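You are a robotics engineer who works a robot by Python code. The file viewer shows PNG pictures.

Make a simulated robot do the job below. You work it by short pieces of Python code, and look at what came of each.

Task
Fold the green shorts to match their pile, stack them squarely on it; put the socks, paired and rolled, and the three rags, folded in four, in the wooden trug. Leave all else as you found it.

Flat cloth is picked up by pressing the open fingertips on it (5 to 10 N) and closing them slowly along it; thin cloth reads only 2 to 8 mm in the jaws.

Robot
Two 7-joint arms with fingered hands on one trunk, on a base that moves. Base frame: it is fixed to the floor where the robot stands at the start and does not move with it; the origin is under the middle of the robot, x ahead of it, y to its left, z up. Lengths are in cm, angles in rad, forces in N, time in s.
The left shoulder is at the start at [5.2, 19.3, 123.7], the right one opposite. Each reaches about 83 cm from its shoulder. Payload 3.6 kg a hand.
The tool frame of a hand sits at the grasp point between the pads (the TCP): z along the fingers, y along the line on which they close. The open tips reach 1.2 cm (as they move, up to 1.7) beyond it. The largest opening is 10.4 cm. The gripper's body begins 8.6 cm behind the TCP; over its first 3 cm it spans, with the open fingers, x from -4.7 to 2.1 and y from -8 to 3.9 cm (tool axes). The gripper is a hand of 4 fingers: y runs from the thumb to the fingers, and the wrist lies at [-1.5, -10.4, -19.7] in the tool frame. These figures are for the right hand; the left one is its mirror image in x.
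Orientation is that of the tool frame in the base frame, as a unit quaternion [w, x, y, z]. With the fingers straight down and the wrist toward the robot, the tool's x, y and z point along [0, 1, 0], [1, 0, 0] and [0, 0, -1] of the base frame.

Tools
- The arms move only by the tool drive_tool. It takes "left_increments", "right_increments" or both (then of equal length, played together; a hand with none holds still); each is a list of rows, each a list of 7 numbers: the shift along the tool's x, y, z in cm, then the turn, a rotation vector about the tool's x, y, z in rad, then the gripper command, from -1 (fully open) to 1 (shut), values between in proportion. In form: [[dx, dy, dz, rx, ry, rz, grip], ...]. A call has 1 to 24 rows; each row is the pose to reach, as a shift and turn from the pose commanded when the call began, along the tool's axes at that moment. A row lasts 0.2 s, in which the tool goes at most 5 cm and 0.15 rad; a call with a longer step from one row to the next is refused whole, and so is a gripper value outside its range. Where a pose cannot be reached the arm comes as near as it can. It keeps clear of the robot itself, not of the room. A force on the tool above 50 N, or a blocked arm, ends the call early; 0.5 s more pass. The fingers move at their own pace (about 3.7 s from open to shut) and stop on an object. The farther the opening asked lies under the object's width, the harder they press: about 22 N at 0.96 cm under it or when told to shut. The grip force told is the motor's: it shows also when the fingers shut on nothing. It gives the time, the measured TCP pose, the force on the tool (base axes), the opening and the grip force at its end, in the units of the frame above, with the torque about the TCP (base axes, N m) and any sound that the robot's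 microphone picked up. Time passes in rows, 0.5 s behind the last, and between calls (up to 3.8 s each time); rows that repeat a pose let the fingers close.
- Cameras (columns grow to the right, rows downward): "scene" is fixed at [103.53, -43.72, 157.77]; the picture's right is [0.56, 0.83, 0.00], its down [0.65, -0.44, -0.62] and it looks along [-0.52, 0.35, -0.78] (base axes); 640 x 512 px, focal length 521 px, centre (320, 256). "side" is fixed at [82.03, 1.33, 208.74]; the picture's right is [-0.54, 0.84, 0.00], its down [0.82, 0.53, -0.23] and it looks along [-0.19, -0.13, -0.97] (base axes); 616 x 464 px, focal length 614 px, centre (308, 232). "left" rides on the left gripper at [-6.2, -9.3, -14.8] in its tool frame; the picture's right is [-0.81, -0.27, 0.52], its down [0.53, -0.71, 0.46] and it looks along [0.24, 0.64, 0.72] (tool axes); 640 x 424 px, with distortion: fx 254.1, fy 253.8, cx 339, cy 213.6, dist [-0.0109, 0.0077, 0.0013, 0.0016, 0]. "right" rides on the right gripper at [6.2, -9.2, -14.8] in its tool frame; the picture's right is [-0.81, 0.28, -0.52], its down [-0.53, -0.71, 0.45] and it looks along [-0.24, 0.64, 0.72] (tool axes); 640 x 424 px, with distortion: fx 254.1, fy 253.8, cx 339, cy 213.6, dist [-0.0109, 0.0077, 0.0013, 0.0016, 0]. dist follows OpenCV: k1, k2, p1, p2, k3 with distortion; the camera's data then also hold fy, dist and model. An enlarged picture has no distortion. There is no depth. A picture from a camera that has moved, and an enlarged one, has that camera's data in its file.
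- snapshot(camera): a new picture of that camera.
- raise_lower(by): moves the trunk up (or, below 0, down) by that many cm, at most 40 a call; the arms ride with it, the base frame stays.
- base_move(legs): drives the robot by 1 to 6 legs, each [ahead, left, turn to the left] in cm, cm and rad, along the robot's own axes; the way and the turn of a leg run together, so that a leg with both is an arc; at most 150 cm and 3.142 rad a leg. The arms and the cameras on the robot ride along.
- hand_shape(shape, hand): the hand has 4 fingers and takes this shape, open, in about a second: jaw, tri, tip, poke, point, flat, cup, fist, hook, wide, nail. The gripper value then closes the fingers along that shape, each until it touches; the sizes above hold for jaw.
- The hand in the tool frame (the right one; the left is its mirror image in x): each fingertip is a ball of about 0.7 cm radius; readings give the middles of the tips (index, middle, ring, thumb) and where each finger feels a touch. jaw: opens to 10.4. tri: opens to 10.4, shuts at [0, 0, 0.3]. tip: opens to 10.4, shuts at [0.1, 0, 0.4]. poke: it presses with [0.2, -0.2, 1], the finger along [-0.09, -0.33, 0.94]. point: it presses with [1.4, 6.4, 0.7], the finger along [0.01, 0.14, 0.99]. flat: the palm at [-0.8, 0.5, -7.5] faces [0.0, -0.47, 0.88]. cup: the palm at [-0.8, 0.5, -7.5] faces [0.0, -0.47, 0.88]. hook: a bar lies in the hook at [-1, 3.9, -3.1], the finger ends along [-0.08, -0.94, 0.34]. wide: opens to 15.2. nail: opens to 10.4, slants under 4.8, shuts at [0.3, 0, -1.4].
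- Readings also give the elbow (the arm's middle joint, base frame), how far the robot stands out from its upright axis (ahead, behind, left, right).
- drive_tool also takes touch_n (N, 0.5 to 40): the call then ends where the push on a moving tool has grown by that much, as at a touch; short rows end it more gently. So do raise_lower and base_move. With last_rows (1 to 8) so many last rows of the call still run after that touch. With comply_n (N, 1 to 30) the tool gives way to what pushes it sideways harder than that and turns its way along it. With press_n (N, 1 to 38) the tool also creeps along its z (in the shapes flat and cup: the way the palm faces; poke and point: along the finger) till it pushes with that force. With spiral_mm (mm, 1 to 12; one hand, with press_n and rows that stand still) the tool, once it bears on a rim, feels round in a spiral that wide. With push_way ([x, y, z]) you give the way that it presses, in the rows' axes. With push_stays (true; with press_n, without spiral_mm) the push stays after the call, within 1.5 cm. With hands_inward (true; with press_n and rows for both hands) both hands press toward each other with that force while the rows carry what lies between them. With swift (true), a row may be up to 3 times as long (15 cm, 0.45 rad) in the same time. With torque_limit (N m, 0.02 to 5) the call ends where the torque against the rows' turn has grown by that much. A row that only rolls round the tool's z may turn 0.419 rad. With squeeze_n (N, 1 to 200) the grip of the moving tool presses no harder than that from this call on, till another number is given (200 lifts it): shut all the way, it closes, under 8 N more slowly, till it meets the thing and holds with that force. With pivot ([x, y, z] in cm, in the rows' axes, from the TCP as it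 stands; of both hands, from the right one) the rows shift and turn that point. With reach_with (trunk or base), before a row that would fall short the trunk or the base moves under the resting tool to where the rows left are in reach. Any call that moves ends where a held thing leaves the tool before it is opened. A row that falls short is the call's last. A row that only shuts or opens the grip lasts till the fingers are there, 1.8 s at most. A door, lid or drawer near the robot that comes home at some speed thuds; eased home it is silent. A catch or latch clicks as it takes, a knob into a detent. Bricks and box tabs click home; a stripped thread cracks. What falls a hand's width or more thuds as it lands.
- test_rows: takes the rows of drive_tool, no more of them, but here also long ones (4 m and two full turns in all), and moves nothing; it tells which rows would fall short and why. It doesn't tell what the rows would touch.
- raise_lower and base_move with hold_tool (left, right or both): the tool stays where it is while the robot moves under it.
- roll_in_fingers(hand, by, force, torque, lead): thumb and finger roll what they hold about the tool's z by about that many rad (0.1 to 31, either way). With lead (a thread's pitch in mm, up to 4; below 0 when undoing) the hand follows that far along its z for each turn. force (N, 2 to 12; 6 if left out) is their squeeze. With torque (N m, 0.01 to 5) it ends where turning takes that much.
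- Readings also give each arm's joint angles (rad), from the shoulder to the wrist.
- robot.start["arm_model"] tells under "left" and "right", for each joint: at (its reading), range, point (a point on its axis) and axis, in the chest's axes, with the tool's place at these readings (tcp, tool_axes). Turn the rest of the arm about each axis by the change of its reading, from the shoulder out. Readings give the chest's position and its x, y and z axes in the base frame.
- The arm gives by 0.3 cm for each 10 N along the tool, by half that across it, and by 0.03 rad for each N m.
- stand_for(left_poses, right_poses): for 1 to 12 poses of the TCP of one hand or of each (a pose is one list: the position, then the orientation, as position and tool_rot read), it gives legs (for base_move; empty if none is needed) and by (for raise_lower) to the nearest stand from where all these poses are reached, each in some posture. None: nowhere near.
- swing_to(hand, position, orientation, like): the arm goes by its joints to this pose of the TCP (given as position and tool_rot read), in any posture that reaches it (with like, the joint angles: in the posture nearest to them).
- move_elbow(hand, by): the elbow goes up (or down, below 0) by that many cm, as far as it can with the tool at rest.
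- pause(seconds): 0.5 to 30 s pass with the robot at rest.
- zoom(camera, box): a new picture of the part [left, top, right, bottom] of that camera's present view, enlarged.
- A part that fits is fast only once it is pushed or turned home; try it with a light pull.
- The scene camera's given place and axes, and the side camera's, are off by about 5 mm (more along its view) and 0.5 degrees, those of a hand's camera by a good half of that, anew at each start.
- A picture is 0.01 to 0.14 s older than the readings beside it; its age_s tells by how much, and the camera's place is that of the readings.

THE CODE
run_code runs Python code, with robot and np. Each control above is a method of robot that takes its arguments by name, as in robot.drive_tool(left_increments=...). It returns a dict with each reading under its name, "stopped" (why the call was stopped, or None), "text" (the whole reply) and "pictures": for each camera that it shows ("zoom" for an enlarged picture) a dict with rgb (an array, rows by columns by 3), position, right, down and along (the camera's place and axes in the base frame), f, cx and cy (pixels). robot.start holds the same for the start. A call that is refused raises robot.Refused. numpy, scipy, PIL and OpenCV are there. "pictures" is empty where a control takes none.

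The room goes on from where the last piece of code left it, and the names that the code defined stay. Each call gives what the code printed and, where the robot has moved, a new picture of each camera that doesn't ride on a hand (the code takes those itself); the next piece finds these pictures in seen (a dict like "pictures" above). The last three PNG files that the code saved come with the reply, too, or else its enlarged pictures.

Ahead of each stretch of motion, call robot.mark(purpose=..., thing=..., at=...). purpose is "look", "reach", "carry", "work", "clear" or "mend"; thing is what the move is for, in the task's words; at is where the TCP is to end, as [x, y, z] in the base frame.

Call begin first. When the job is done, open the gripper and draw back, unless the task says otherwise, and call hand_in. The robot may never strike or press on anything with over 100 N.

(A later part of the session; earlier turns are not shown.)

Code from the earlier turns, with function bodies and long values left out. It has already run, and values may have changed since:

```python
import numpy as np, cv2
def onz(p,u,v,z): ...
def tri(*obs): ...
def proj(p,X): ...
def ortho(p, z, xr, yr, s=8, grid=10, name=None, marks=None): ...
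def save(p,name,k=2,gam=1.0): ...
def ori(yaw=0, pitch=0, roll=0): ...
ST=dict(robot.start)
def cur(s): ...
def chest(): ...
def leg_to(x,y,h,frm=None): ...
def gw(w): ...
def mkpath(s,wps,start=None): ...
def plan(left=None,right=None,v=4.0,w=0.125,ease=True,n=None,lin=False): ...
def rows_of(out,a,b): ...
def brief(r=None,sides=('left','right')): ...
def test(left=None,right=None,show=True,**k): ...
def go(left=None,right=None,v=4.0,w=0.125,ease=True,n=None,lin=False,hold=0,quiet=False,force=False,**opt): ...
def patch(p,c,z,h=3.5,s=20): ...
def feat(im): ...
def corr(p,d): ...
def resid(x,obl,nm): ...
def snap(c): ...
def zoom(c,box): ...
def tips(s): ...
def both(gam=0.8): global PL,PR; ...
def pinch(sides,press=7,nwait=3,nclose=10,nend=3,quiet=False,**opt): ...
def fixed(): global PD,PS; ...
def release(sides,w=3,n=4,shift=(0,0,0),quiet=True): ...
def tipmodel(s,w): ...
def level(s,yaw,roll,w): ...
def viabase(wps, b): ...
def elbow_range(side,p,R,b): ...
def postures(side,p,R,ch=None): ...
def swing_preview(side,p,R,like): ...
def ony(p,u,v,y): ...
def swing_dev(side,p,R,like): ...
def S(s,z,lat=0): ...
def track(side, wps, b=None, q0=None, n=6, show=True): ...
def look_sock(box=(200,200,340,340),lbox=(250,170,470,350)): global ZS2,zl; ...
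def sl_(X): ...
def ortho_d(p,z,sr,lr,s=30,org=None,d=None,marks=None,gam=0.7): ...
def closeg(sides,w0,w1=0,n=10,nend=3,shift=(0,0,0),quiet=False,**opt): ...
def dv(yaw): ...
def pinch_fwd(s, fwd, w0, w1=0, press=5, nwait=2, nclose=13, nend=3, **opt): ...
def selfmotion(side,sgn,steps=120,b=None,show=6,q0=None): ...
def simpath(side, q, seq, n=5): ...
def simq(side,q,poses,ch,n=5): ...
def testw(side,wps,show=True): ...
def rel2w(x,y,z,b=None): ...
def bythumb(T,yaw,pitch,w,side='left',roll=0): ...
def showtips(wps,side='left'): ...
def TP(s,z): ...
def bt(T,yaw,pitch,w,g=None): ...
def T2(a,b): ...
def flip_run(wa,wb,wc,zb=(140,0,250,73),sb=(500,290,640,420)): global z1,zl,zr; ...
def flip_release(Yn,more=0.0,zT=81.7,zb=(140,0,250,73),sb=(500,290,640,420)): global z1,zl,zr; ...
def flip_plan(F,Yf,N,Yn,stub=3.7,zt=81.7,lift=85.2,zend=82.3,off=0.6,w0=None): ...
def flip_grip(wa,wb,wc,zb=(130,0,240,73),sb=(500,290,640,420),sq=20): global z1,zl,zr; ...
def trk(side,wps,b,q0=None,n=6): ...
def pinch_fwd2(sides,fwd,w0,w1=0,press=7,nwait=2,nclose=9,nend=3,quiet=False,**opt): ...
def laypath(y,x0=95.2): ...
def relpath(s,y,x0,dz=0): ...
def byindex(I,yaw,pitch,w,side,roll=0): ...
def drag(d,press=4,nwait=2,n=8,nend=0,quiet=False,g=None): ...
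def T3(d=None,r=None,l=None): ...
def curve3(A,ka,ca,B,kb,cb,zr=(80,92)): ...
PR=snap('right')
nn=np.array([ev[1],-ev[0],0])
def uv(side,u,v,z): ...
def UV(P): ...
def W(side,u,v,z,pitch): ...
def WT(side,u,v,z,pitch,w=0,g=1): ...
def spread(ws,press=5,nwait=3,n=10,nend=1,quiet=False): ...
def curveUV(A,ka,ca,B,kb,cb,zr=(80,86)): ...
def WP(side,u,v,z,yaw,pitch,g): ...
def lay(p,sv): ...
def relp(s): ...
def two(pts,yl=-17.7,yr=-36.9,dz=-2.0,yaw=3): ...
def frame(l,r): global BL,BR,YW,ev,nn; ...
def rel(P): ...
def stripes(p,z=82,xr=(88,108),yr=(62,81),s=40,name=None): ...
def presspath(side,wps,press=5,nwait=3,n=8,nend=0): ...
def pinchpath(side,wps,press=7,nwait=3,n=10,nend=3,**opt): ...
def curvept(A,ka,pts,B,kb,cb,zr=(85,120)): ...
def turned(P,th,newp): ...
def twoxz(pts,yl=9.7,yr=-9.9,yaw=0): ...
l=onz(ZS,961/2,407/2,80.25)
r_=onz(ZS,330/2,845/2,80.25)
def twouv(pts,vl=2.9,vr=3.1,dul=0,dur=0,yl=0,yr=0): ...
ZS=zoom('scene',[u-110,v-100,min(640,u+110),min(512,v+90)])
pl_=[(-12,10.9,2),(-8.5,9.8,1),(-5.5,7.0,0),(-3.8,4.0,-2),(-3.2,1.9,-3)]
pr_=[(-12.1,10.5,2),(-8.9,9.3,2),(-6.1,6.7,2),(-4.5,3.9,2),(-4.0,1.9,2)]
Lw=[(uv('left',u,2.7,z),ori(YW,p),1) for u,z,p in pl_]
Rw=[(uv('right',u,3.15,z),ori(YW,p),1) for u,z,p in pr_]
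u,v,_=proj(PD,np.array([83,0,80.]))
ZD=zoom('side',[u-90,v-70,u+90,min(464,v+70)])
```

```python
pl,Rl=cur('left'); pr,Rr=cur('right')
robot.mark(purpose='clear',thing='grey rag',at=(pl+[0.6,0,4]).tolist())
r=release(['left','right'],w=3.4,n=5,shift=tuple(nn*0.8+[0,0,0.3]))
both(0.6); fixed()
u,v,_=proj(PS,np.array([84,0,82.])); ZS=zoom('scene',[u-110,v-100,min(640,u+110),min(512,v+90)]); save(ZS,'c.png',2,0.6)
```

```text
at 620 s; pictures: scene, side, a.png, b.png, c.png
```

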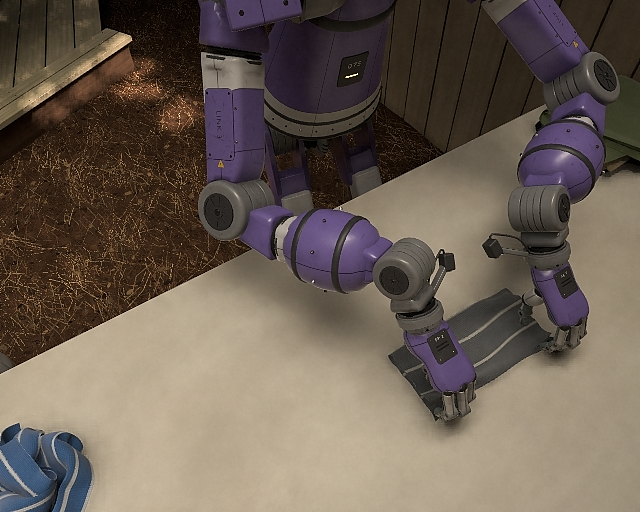

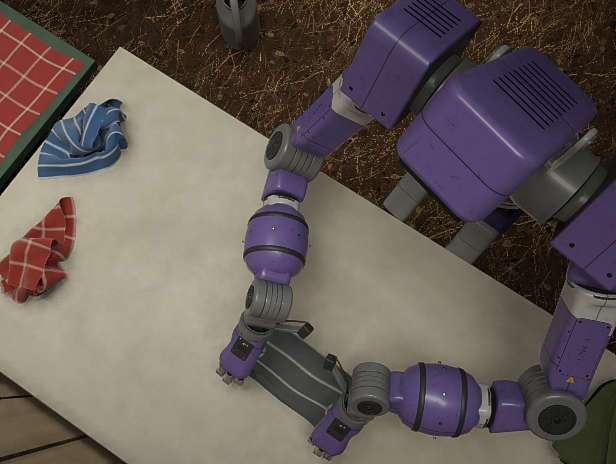

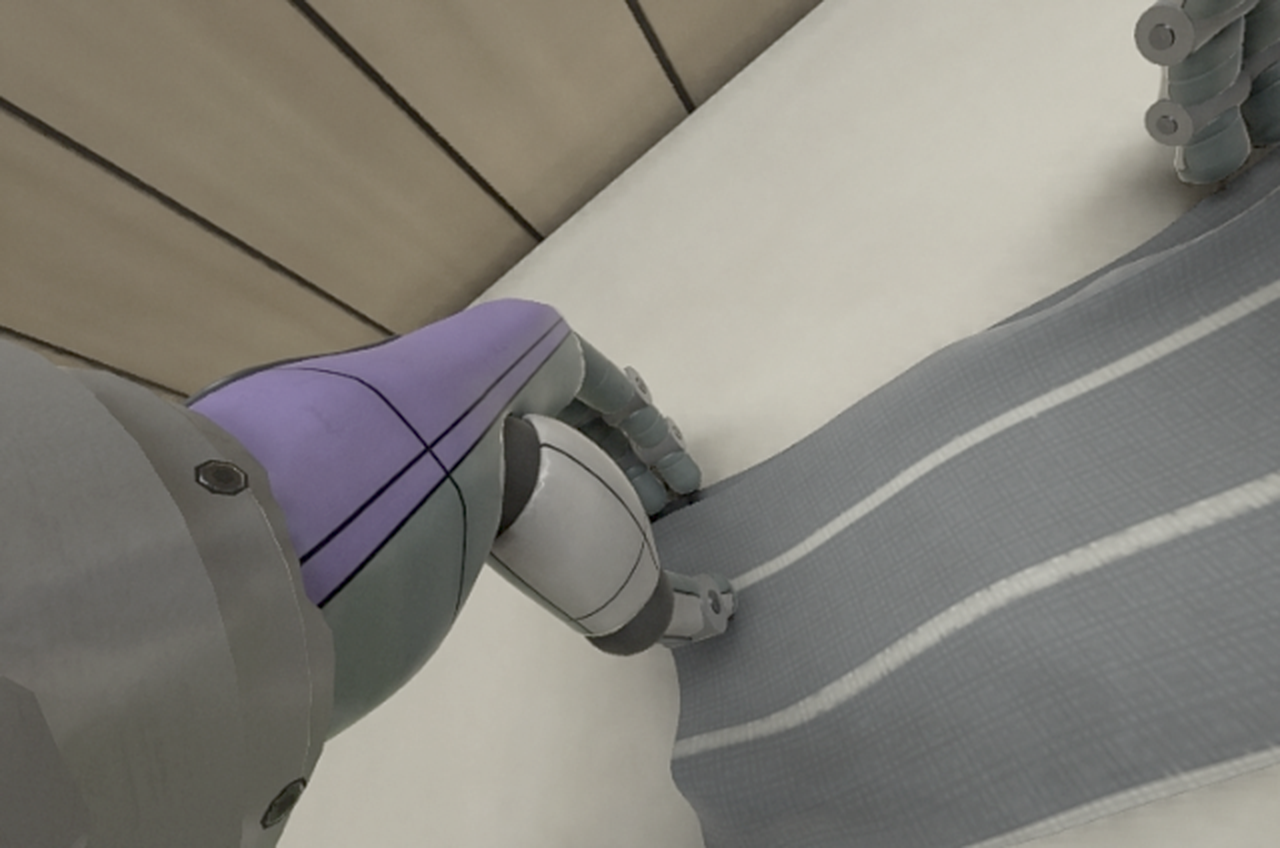

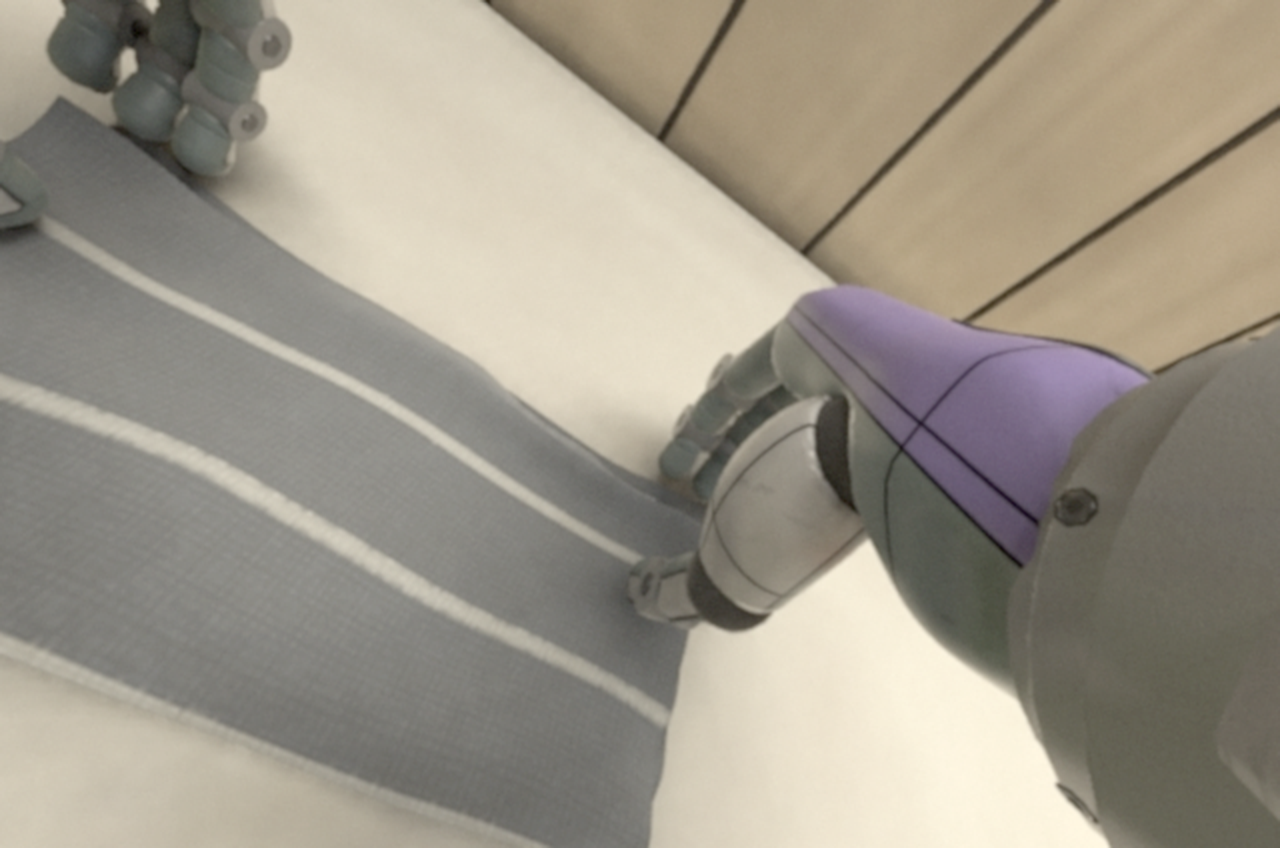

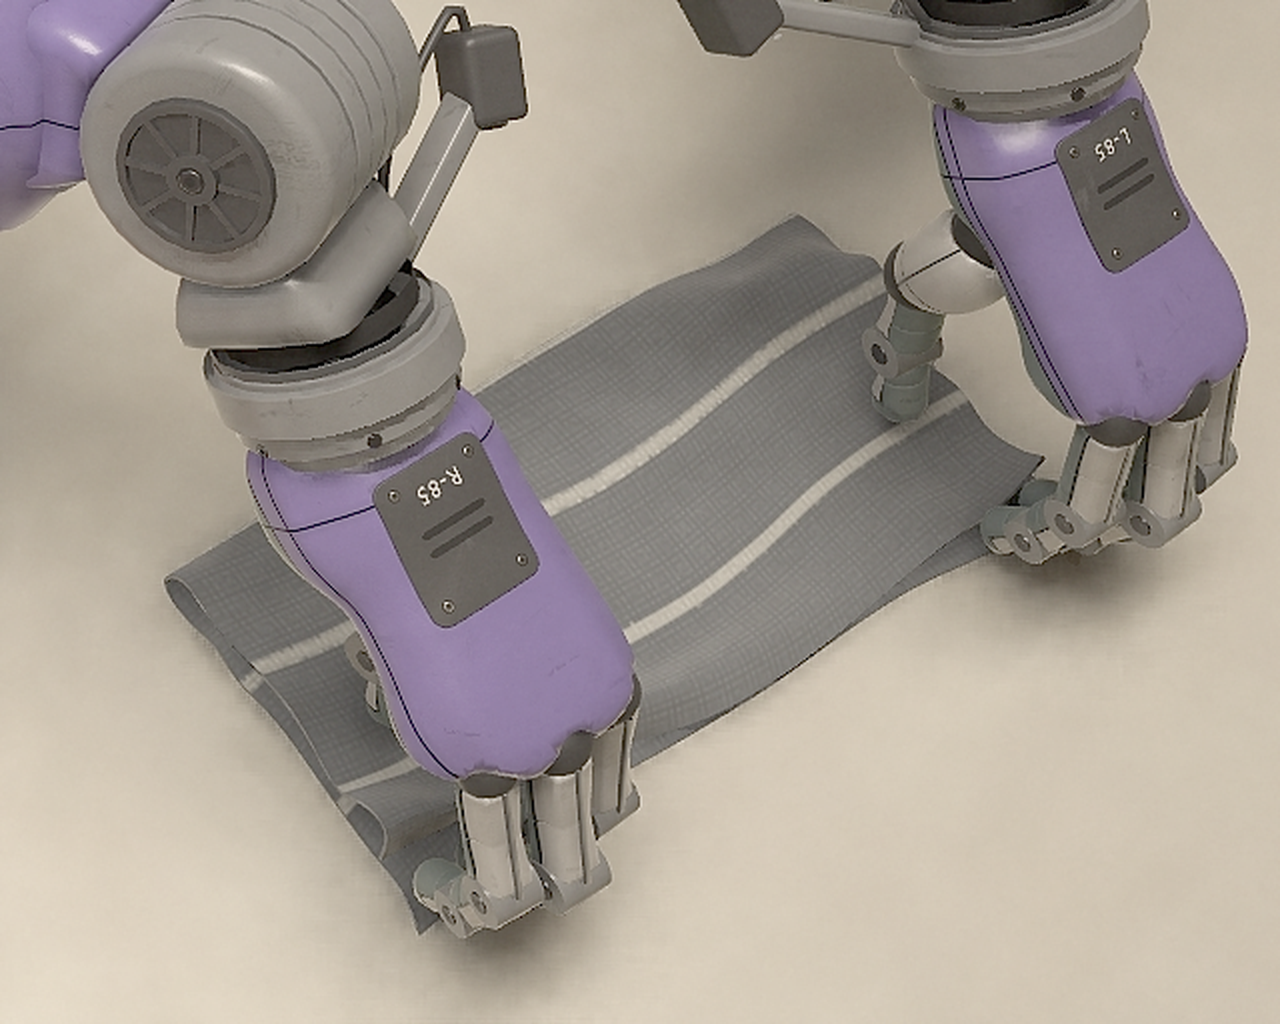

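```python
pl,Rl=cur('left'); pr,Rr=cur('right')
Cm=np.array([82.75,-0.15,80.]); yp=YW-90
Lw=[(pl+[0,0,3.5],ori(-4,-2),gw(3.6)),(Cm+[0.5,2,8],ori(-62,0),gw(4.4)),(Cm+[0,0,3.6],ori(yp,0.5),gw(4.4))]
Rw=[(pr+[0,0,4],Rr,gw(3.4)),(np.array([82,-15,92.]),ori(8,8),gw(3.2)),(np.array([79,-18,96.]),ori(14,10),gw(3.2))]
robot.mark(purpose='reach',thing='grey rag, middle of the folded strip',at=(Cm+[0,0,1.7]).tolist())
r=go(Lw,Rw)
both(0.7); fixed()
u,v,_=proj(PD,np.array([83,0,80.])); ZD=zoom('side',[u-90,v-70,u+90,min(464,v+70)]); ortho(ZD,80.5,(68,96),(-18,18),s=30,grid=5,name='c.png');
```

```text
>> left joints allow a turn about the tool's z of: [1.047, -3.316]
>> right joints allow a turn about the tool's z of: [1.222, -3.491]
>> stops so far: 1
left [82.74 -0.26 83.56] z [-0.01 -0.01 -1.  ] y [-0.02 -1.    0.01] F [0.1, 0.1, 0.4] w 4.36 ff 0.0 elb [67.7, 33.3, 108.7]
right [ 79.03 -18.04  96.  ] z [ 0.16  0.04 -0.99] y [0.96 0.24 0.17] F [0.4, 0.0, -0.3] w 3.37 ff 0.0 elb [41.7, -34.9, 104.0]
t 623.4 base [33.13, 8.21, -0.148] chest [36.45, 7.85, 124.6] pitch 0.368 [-46.6, 7.0]
at 623 s; pictures: scene, side, a.png, b.png, c.png
```

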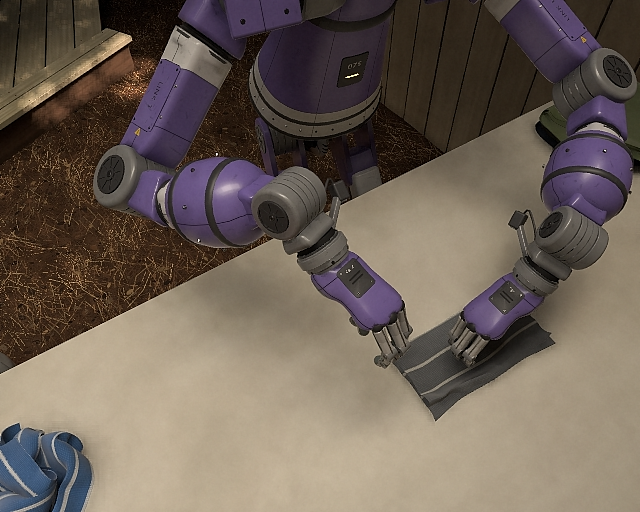

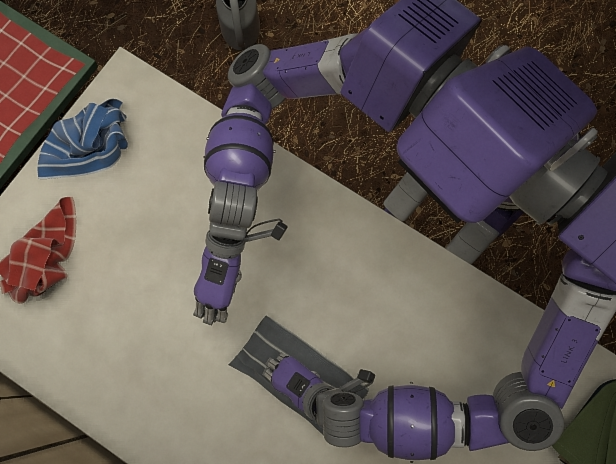

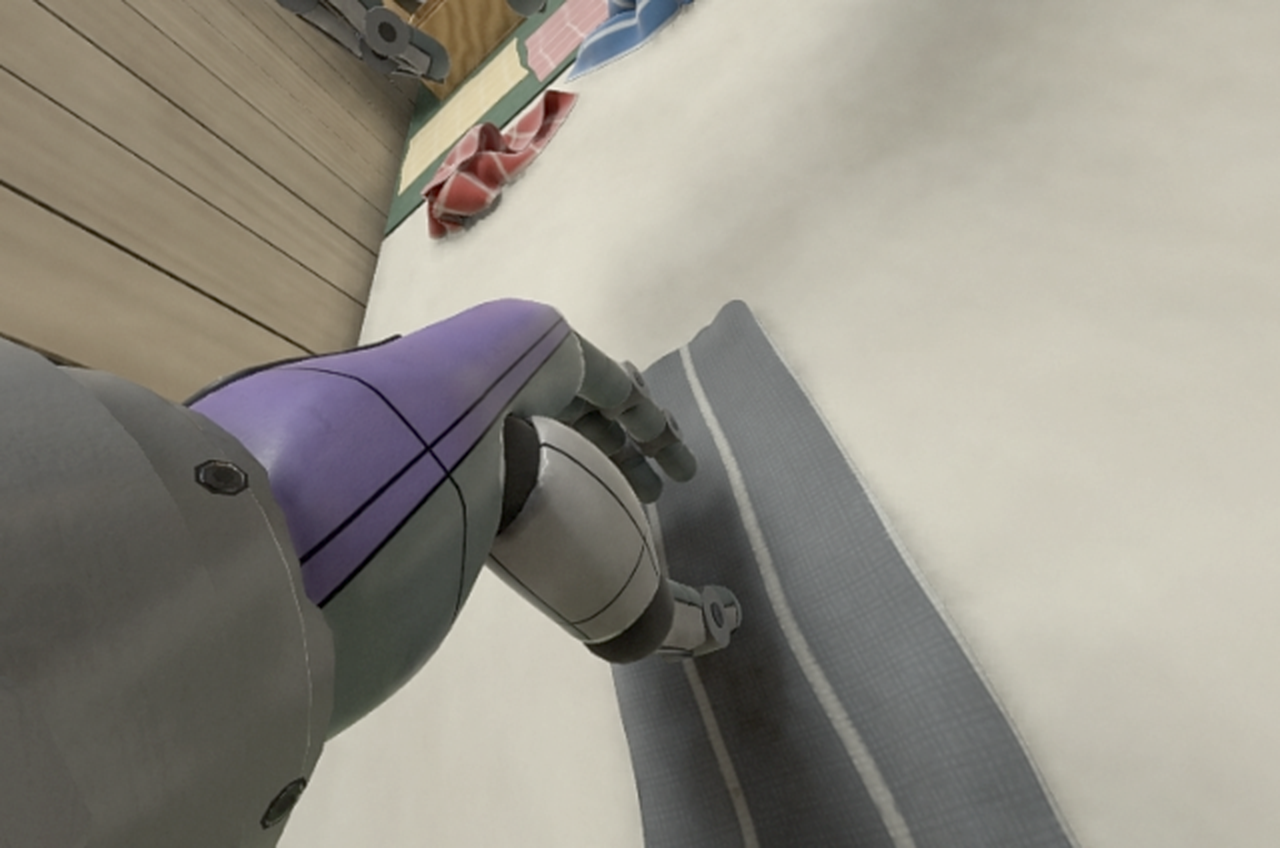

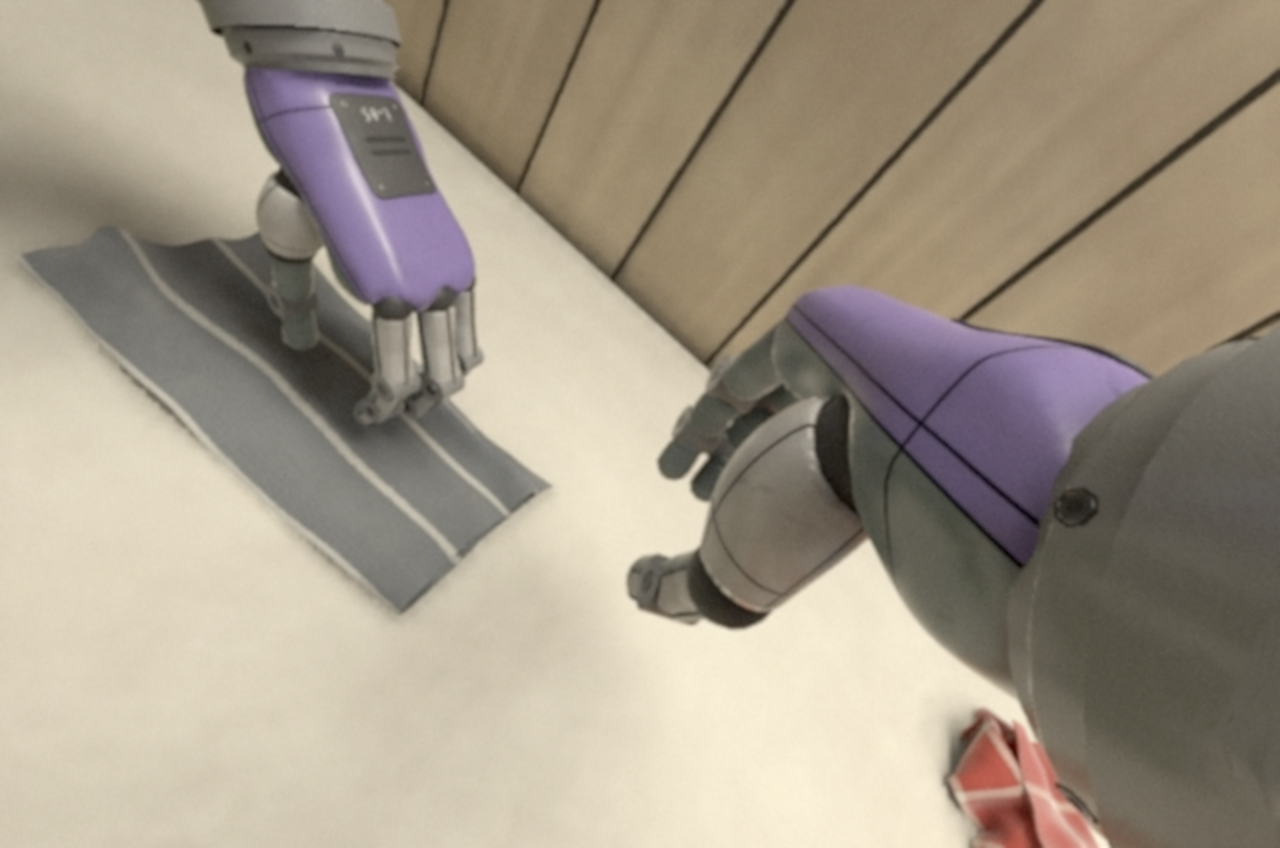

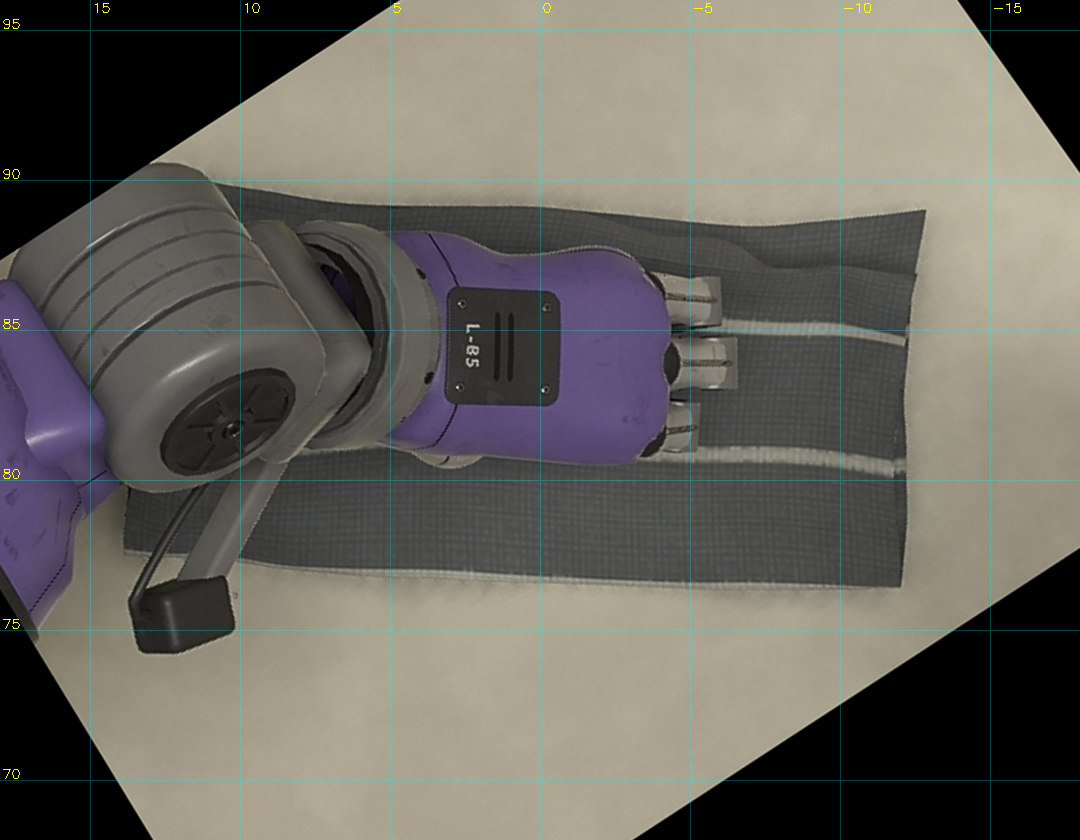

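```python
yp=-94; P0=np.array([82.7,0.3,81.75])
go([(P0,ori(yp,0.5),gw(4.4))],v=1.2,quiet=True)
r=pinch(['left'],press=8,nwait=3,nclose=10,nend=3,squeeze_n=17)
print(ST['left_fingertips'])
both(0.7); fixed()
u,v,_=proj(PR,P0); Zr=zoom('right',[max(0,u-140),v-100,u+140,v+110]); save(Zr,'b.png',2,0.6)
u,v,_=proj(PS,np.array([84,0,82.])); ZS=zoom('scene',[u-110,v-100,min(640,u+110),min(512,v+90)]); save(ZS,'c.png',2,0.6)
```

```text
>> left_mean force: [0.19, -0.2, 7.0]
>> right_mean force: [0.41, -0.06, -0.24]
>> left joints allow a turn about the tool's z of: [0.873, -3.316]
>> stops so far: 1
left [82.79  0.21 81.17] z [ 0.   -0.01 -1.  ] y [-0.07 -1.    0.01] F [0.1, 0.2, 10.0] w 1.03 ff 17.4 elb [67.2, 32.6, 107.6]
t 628.7 base [33.13, 8.21, -0.148] chest [36.4, 7.85, 124.6] pitch 0.367 [-46.6, 7.0]
[[-0.56, 1.12, 0.27], [1.23, 1.12, 0.28], [2.78, 0.81, 0.0], [-0.29, -0.3, -0.07]]
at 629 s; pictures: scene, side, a.png, b.png, c.png
```

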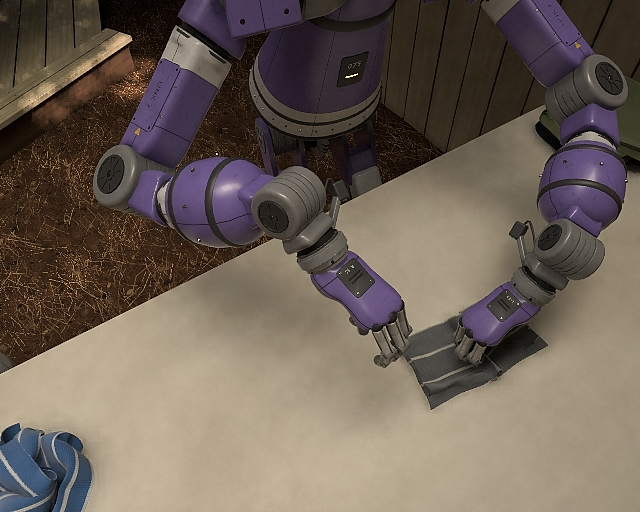

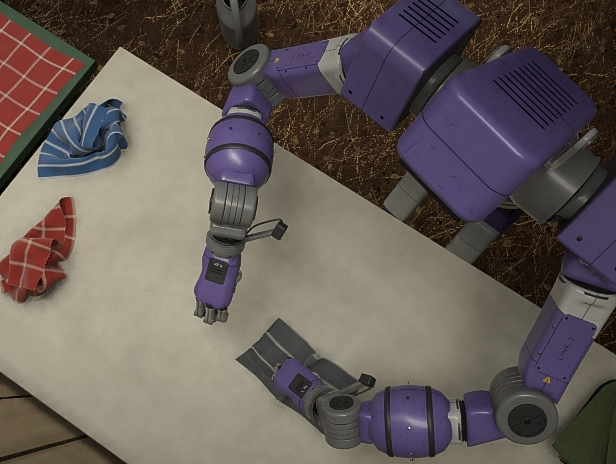

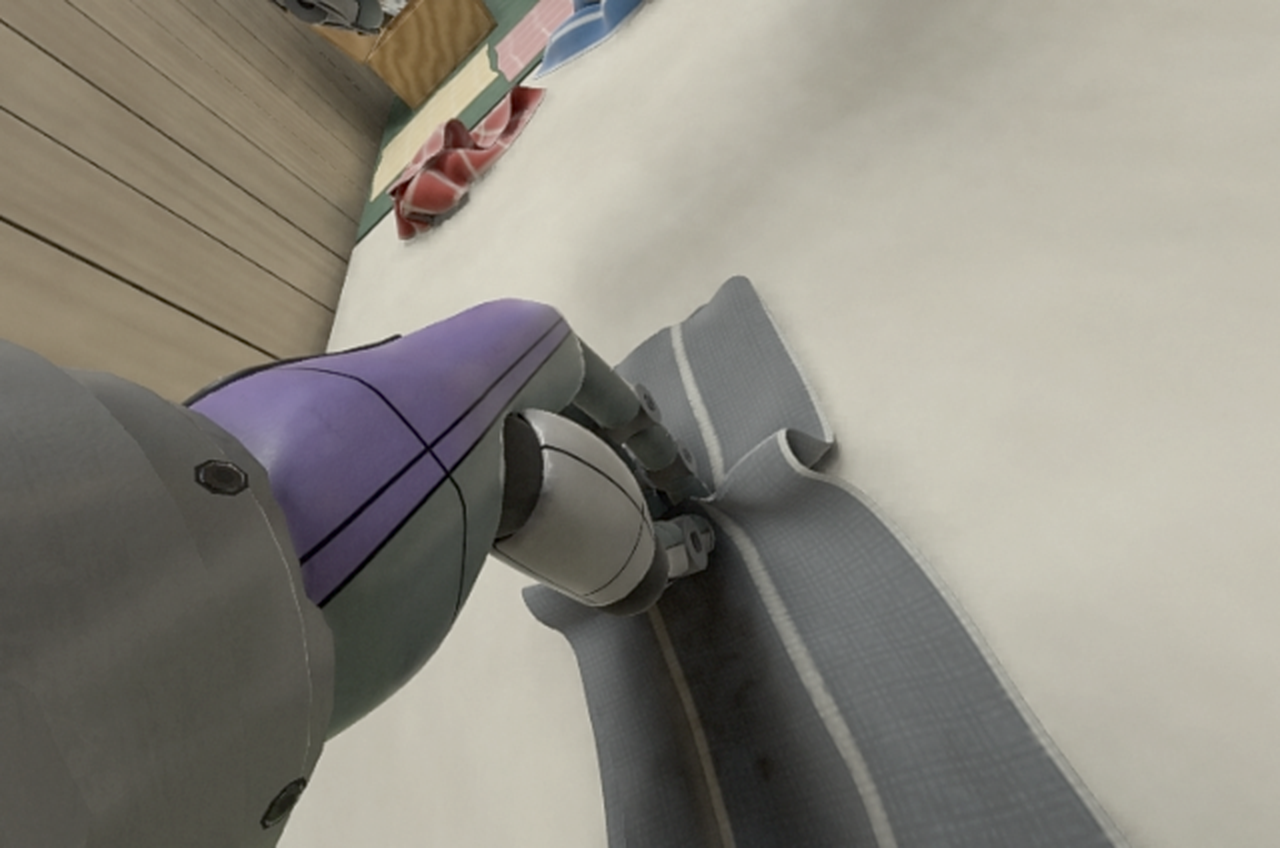

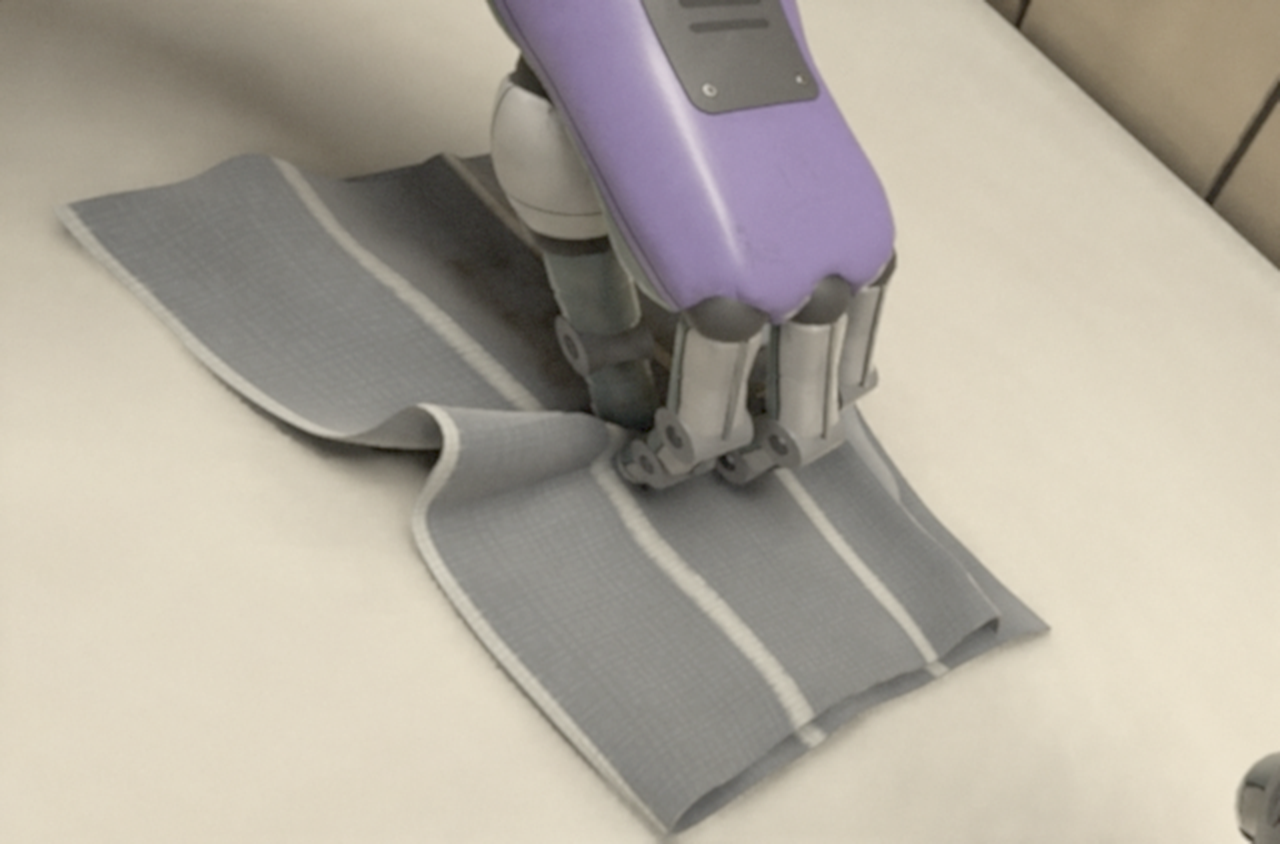

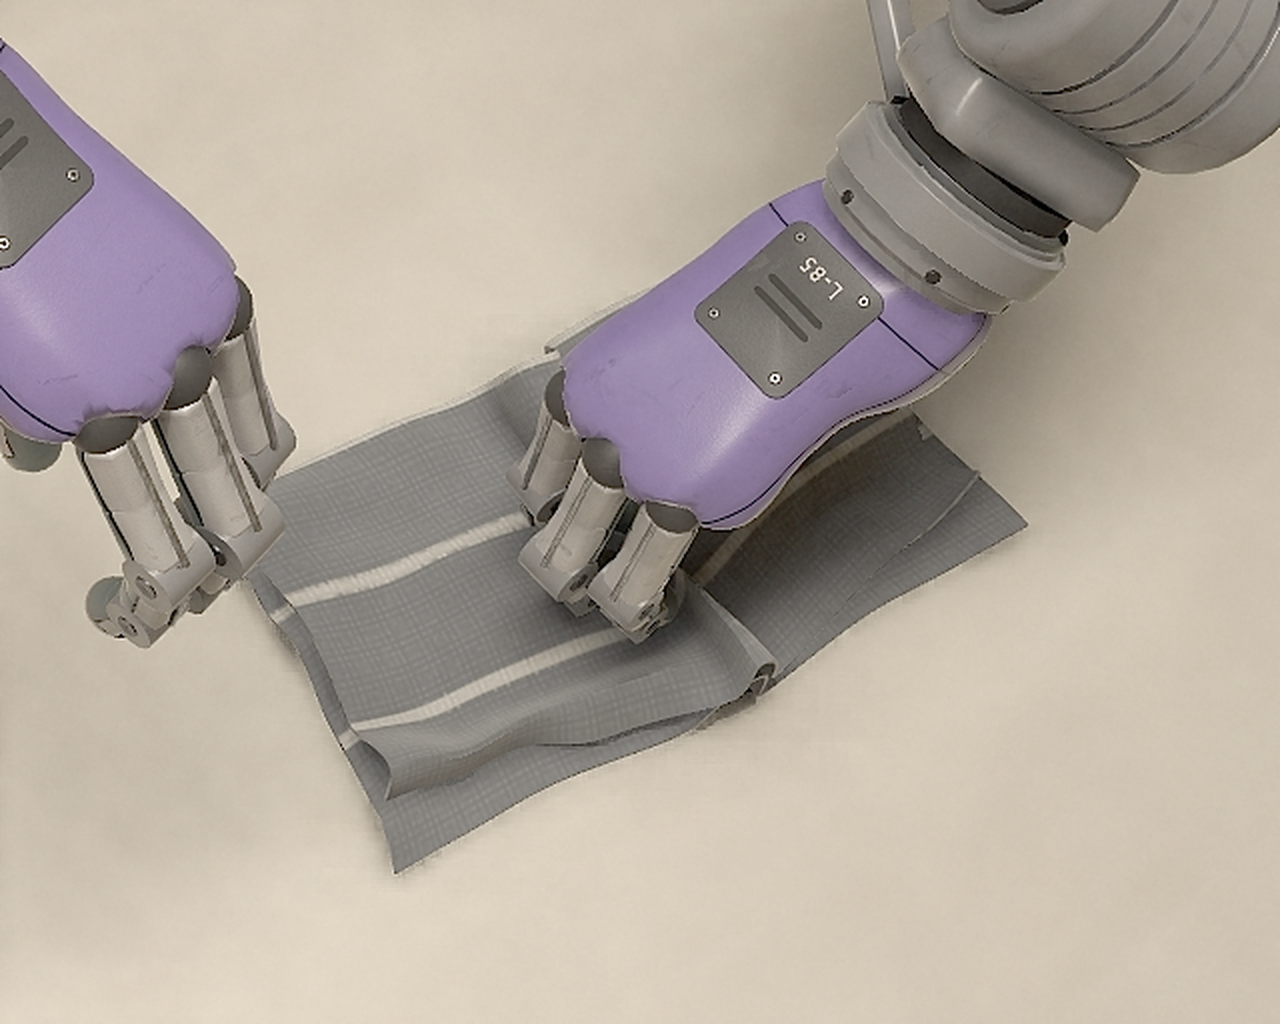

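```python
pl,Rl=cur('left')
P1=np.array([82.7,0.3,97.5])
robot.mark(purpose='work',thing='grey rag, second fold',at=P1.tolist())
r=go([(pl+[0,0,2],ori(yp,0.5),1),(P1,ori(yp,0.5),1)],v=1.8)
both(0.7); fixed(); print(ST['left_fingertips'])
Zl=zoom('left',[250,170,490,380]); save(Zl,'a.png',2,0.6)
u,v,_=proj(PR,P1-[0,0,6]); Zr=zoom('right',[max(0,u-120),max(0,v-120),u+120,v+110]); save(Zr,'b.png',2,0.6)
u,v,_=proj(PS,P1-[0,0,6]); ZS=zoom('scene',[u-70,v-70,min(640,u+70),min(512,v+60)]); save(ZS,'c.png',2,0.6)
```

```text
>> left joints allow a turn about the tool's z of: [2.269, -3.491]
>> stops so far: 1
left [82.65  0.36 97.06] z [-0.   -0.01 -1.  ] y [-0.07 -1.    0.01] F [0.2, 0.5, 0.0] w 0.79 ff 17.0 elb [69.7, 35.3, 114.5]
t 631.3 base [33.13, 8.21, -0.148] chest [36.45, 7.84, 124.63] pitch 0.367 [-46.6, 7.0]
[[-0.52, 1.05, 0.4], [1.05, 1.03, 0.29], [2.84, 0.7, 0.08], [-0.19, -0.39, 0.05]]
at 633 s; pictures: scene, side, a.png, b.png, c.png
```

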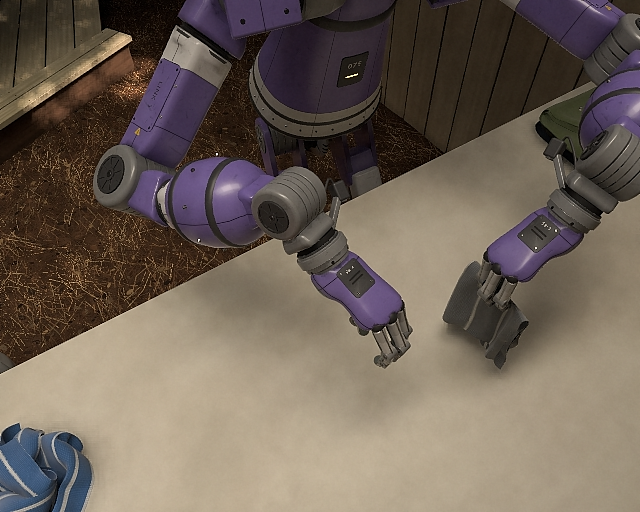

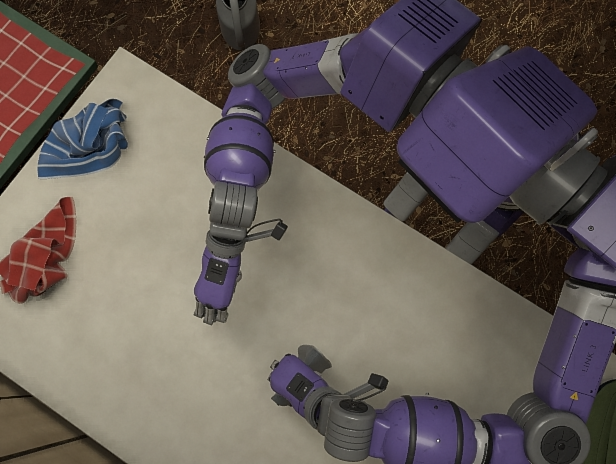

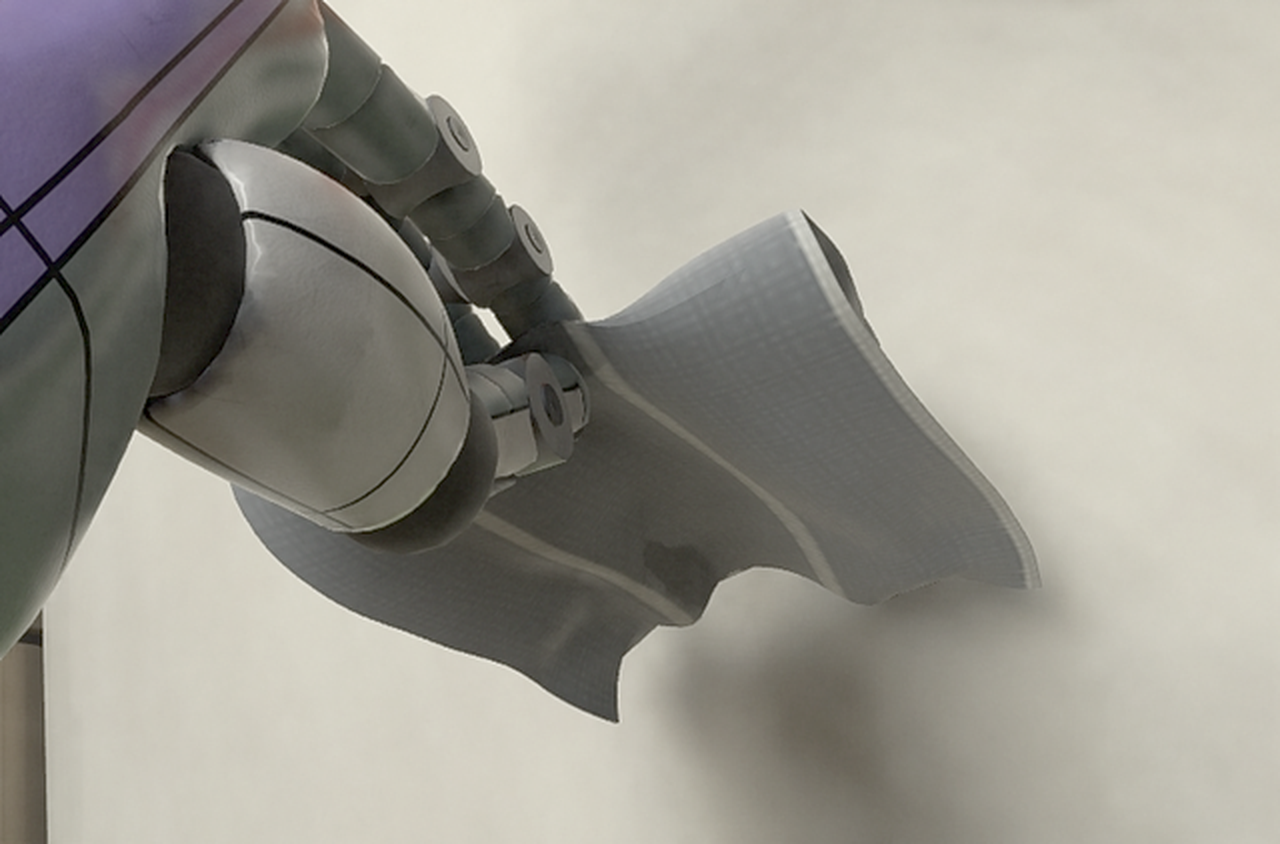

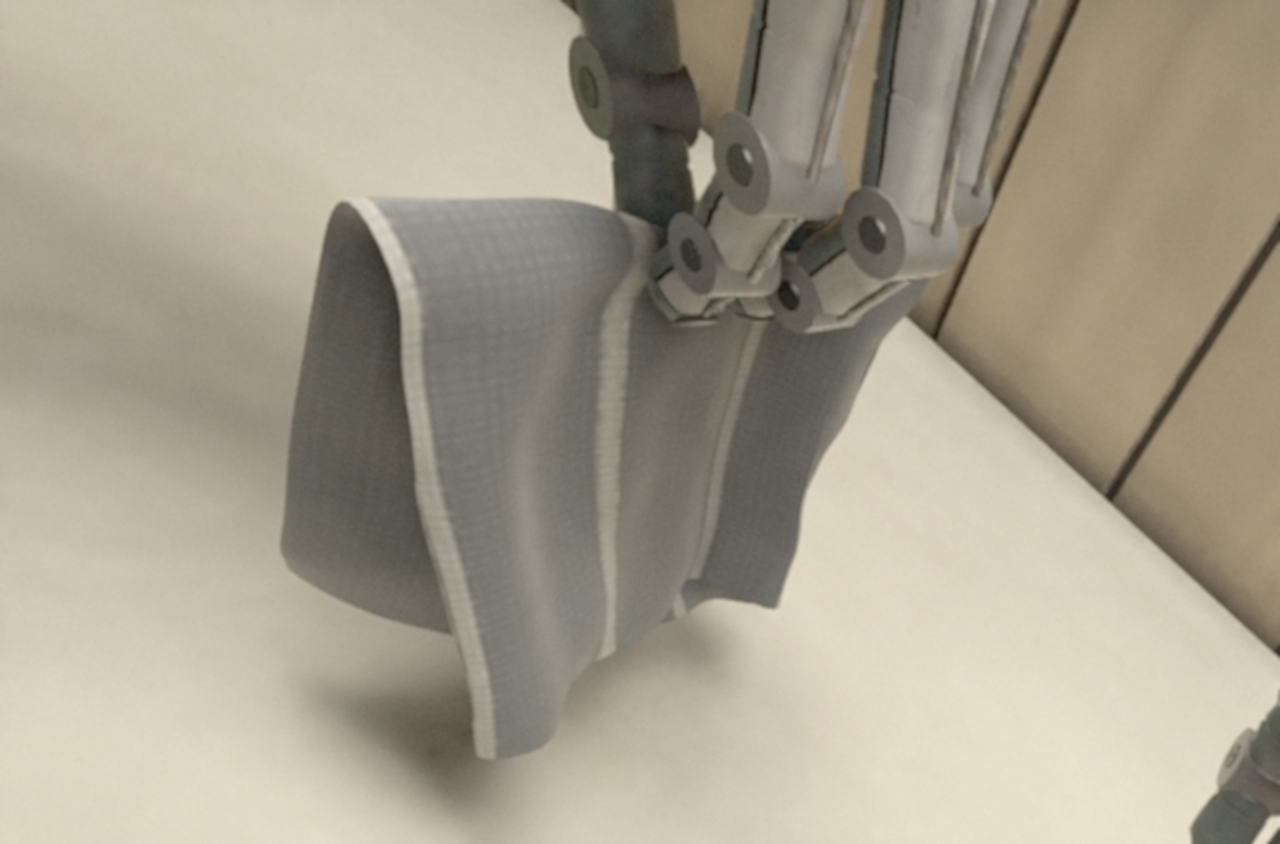

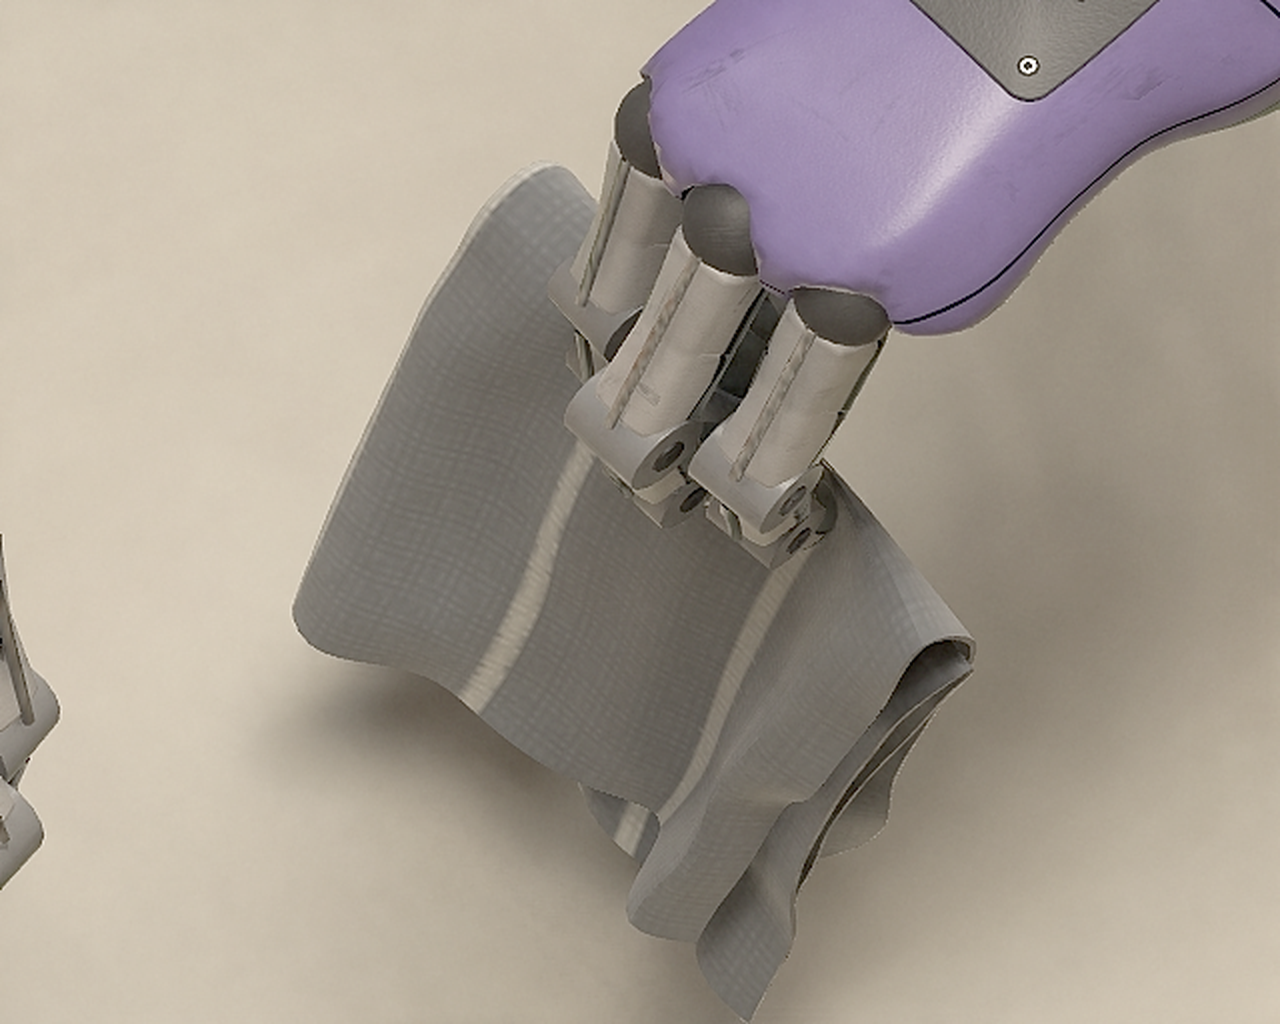

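```python
pl,Rl=cur('left')
def rel(P): return Rl.inv().apply(np.array(P)-pl).round(1)
for nme,obs in [('thumb fold corner',[(Zl,1036/2,587/2),(Zr,284/2,555/2)]),('finger fold corner',[(ZS,297/2,622/2),(Zr,485/2,757/2)]),('finger s2',[(ZS,472/2,705/2),(Zr,607/2,656/2)]),('finger s1',[(ZS,668/2,812/2),(Zr,697/2,577/2)]),('finger inner s1',[(ZS,625/2,845/2),(Zr,678/2,615/2)]),('ridge near',[(Zl,795/2,212/2),(Zr,355/2,202/2)])]:
    P,e=tri(*obs); print(nme,P,e,rel(P))
Lw=[(np.array([83,16,103.]),ori(-55,0),1),(np.array([80.5,36.5,106.]),ori(-3,-6),1)]
Rw=[(np.array([86,-6,98.]),ori(35,7),gw(3.2)),(np.array([93,10.5,98.5]),ori(55,5),gw(3.2))]
track('left',Lw); track('right',Rw); test(Lw,Rw)
b=(34.04,42.1,-0.14)
q=track('left',Lw,show=False)
track('left',[(np.array([81,71,106.]),ori(-3,-6),1),(np.array([81,71,99.]),ori(-3,-10),1),(np.array([88,71,98.5]),ori(-3,-15),1),(np.array([95,71,91.]),ori(-3,-20),1),(np.array([99,71,83.]),ori(-3,-10),1)],b=b,q0=q)
```

```text
thumb fold corner [77.83  4.76 85.18] [0.02, 0.02] [-5.1 -4.1 11.9]
finger fold corner [77.66 -1.96 84.3 ] [0.08, 0.08] [-4.8  2.6 12.8]
finger s2 [81.5  -1.17 85.41] [0.07, 0.07] [-1.   1.5 11.7]
finger s1 [8.554e+01 4.000e-02 8.571e+01] [0.15, 0.15] [ 2.9  0.  11.4]
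finger inner s1 [ 8.517e+01 -8.000e-02  8.409e+01] [0.04, 0.04] [ 2.5  0.2 13. ]
ridge near [77.08  0.95 97.35] [0.13, 0.13] [-5.6 -0.2 -0.3]
[ 83.  16. 103.] err 0.0 [ 1.59  1.04 -1.19  2.01  1.37 -1.08  0.13] elb [ 62.  49. 119.] marg 0.5
[ 80.  36. 106.] err 0.0 [ 1.6   1.52 -1.13  2.16  1.25 -1.27  0.77] elb [ 50.  57. 124.] marg 0.35
[86. -6. 98.] err 0.0 [ 1.09  0.51 -0.63  1.81  0.88 -1.29  0.01] elb [ 54. -28. 104.] marg 0.71
[93. 10. 98.] err 0.0 [ 1.4   0.03 -0.81  1.16  0.98 -1.22 -0.35] elb [ 63. -15. 110.] marg 0.44
N 15 | every row is in reach
[ 81.  71. 106.] err 0.0 [ 1.61  1.53 -1.12  2.16  1.26 -1.27  0.75] elb [ 50.  91. 124.] marg 0.35
[81. 71. 99.] err 0.0 [ 1.5   1.49 -1.22  2.11  1.17 -1.15  0.78] elb [ 51.  90. 122.] marg 0.41
[88. 71. 98.] err 0.0 [ 1.56  1.24 -1.21  1.74  1.24 -1.27  0.59] elb [ 58.  87. 120.] marg 0.74
[95. 71. 91.] err 0.0 [ 1.54  0.93 -1.26  1.21  1.25 -1.2   0.36] elb [ 64.  81. 116.] marg 0.81
[99. 71. 83.] err 0.0 [ 1.41  0.82 -1.26  1.01  1.17 -0.85  0.32] elb [ 65.  78. 113.] marg 0.97
at 633 s; pictures: scene, side
```

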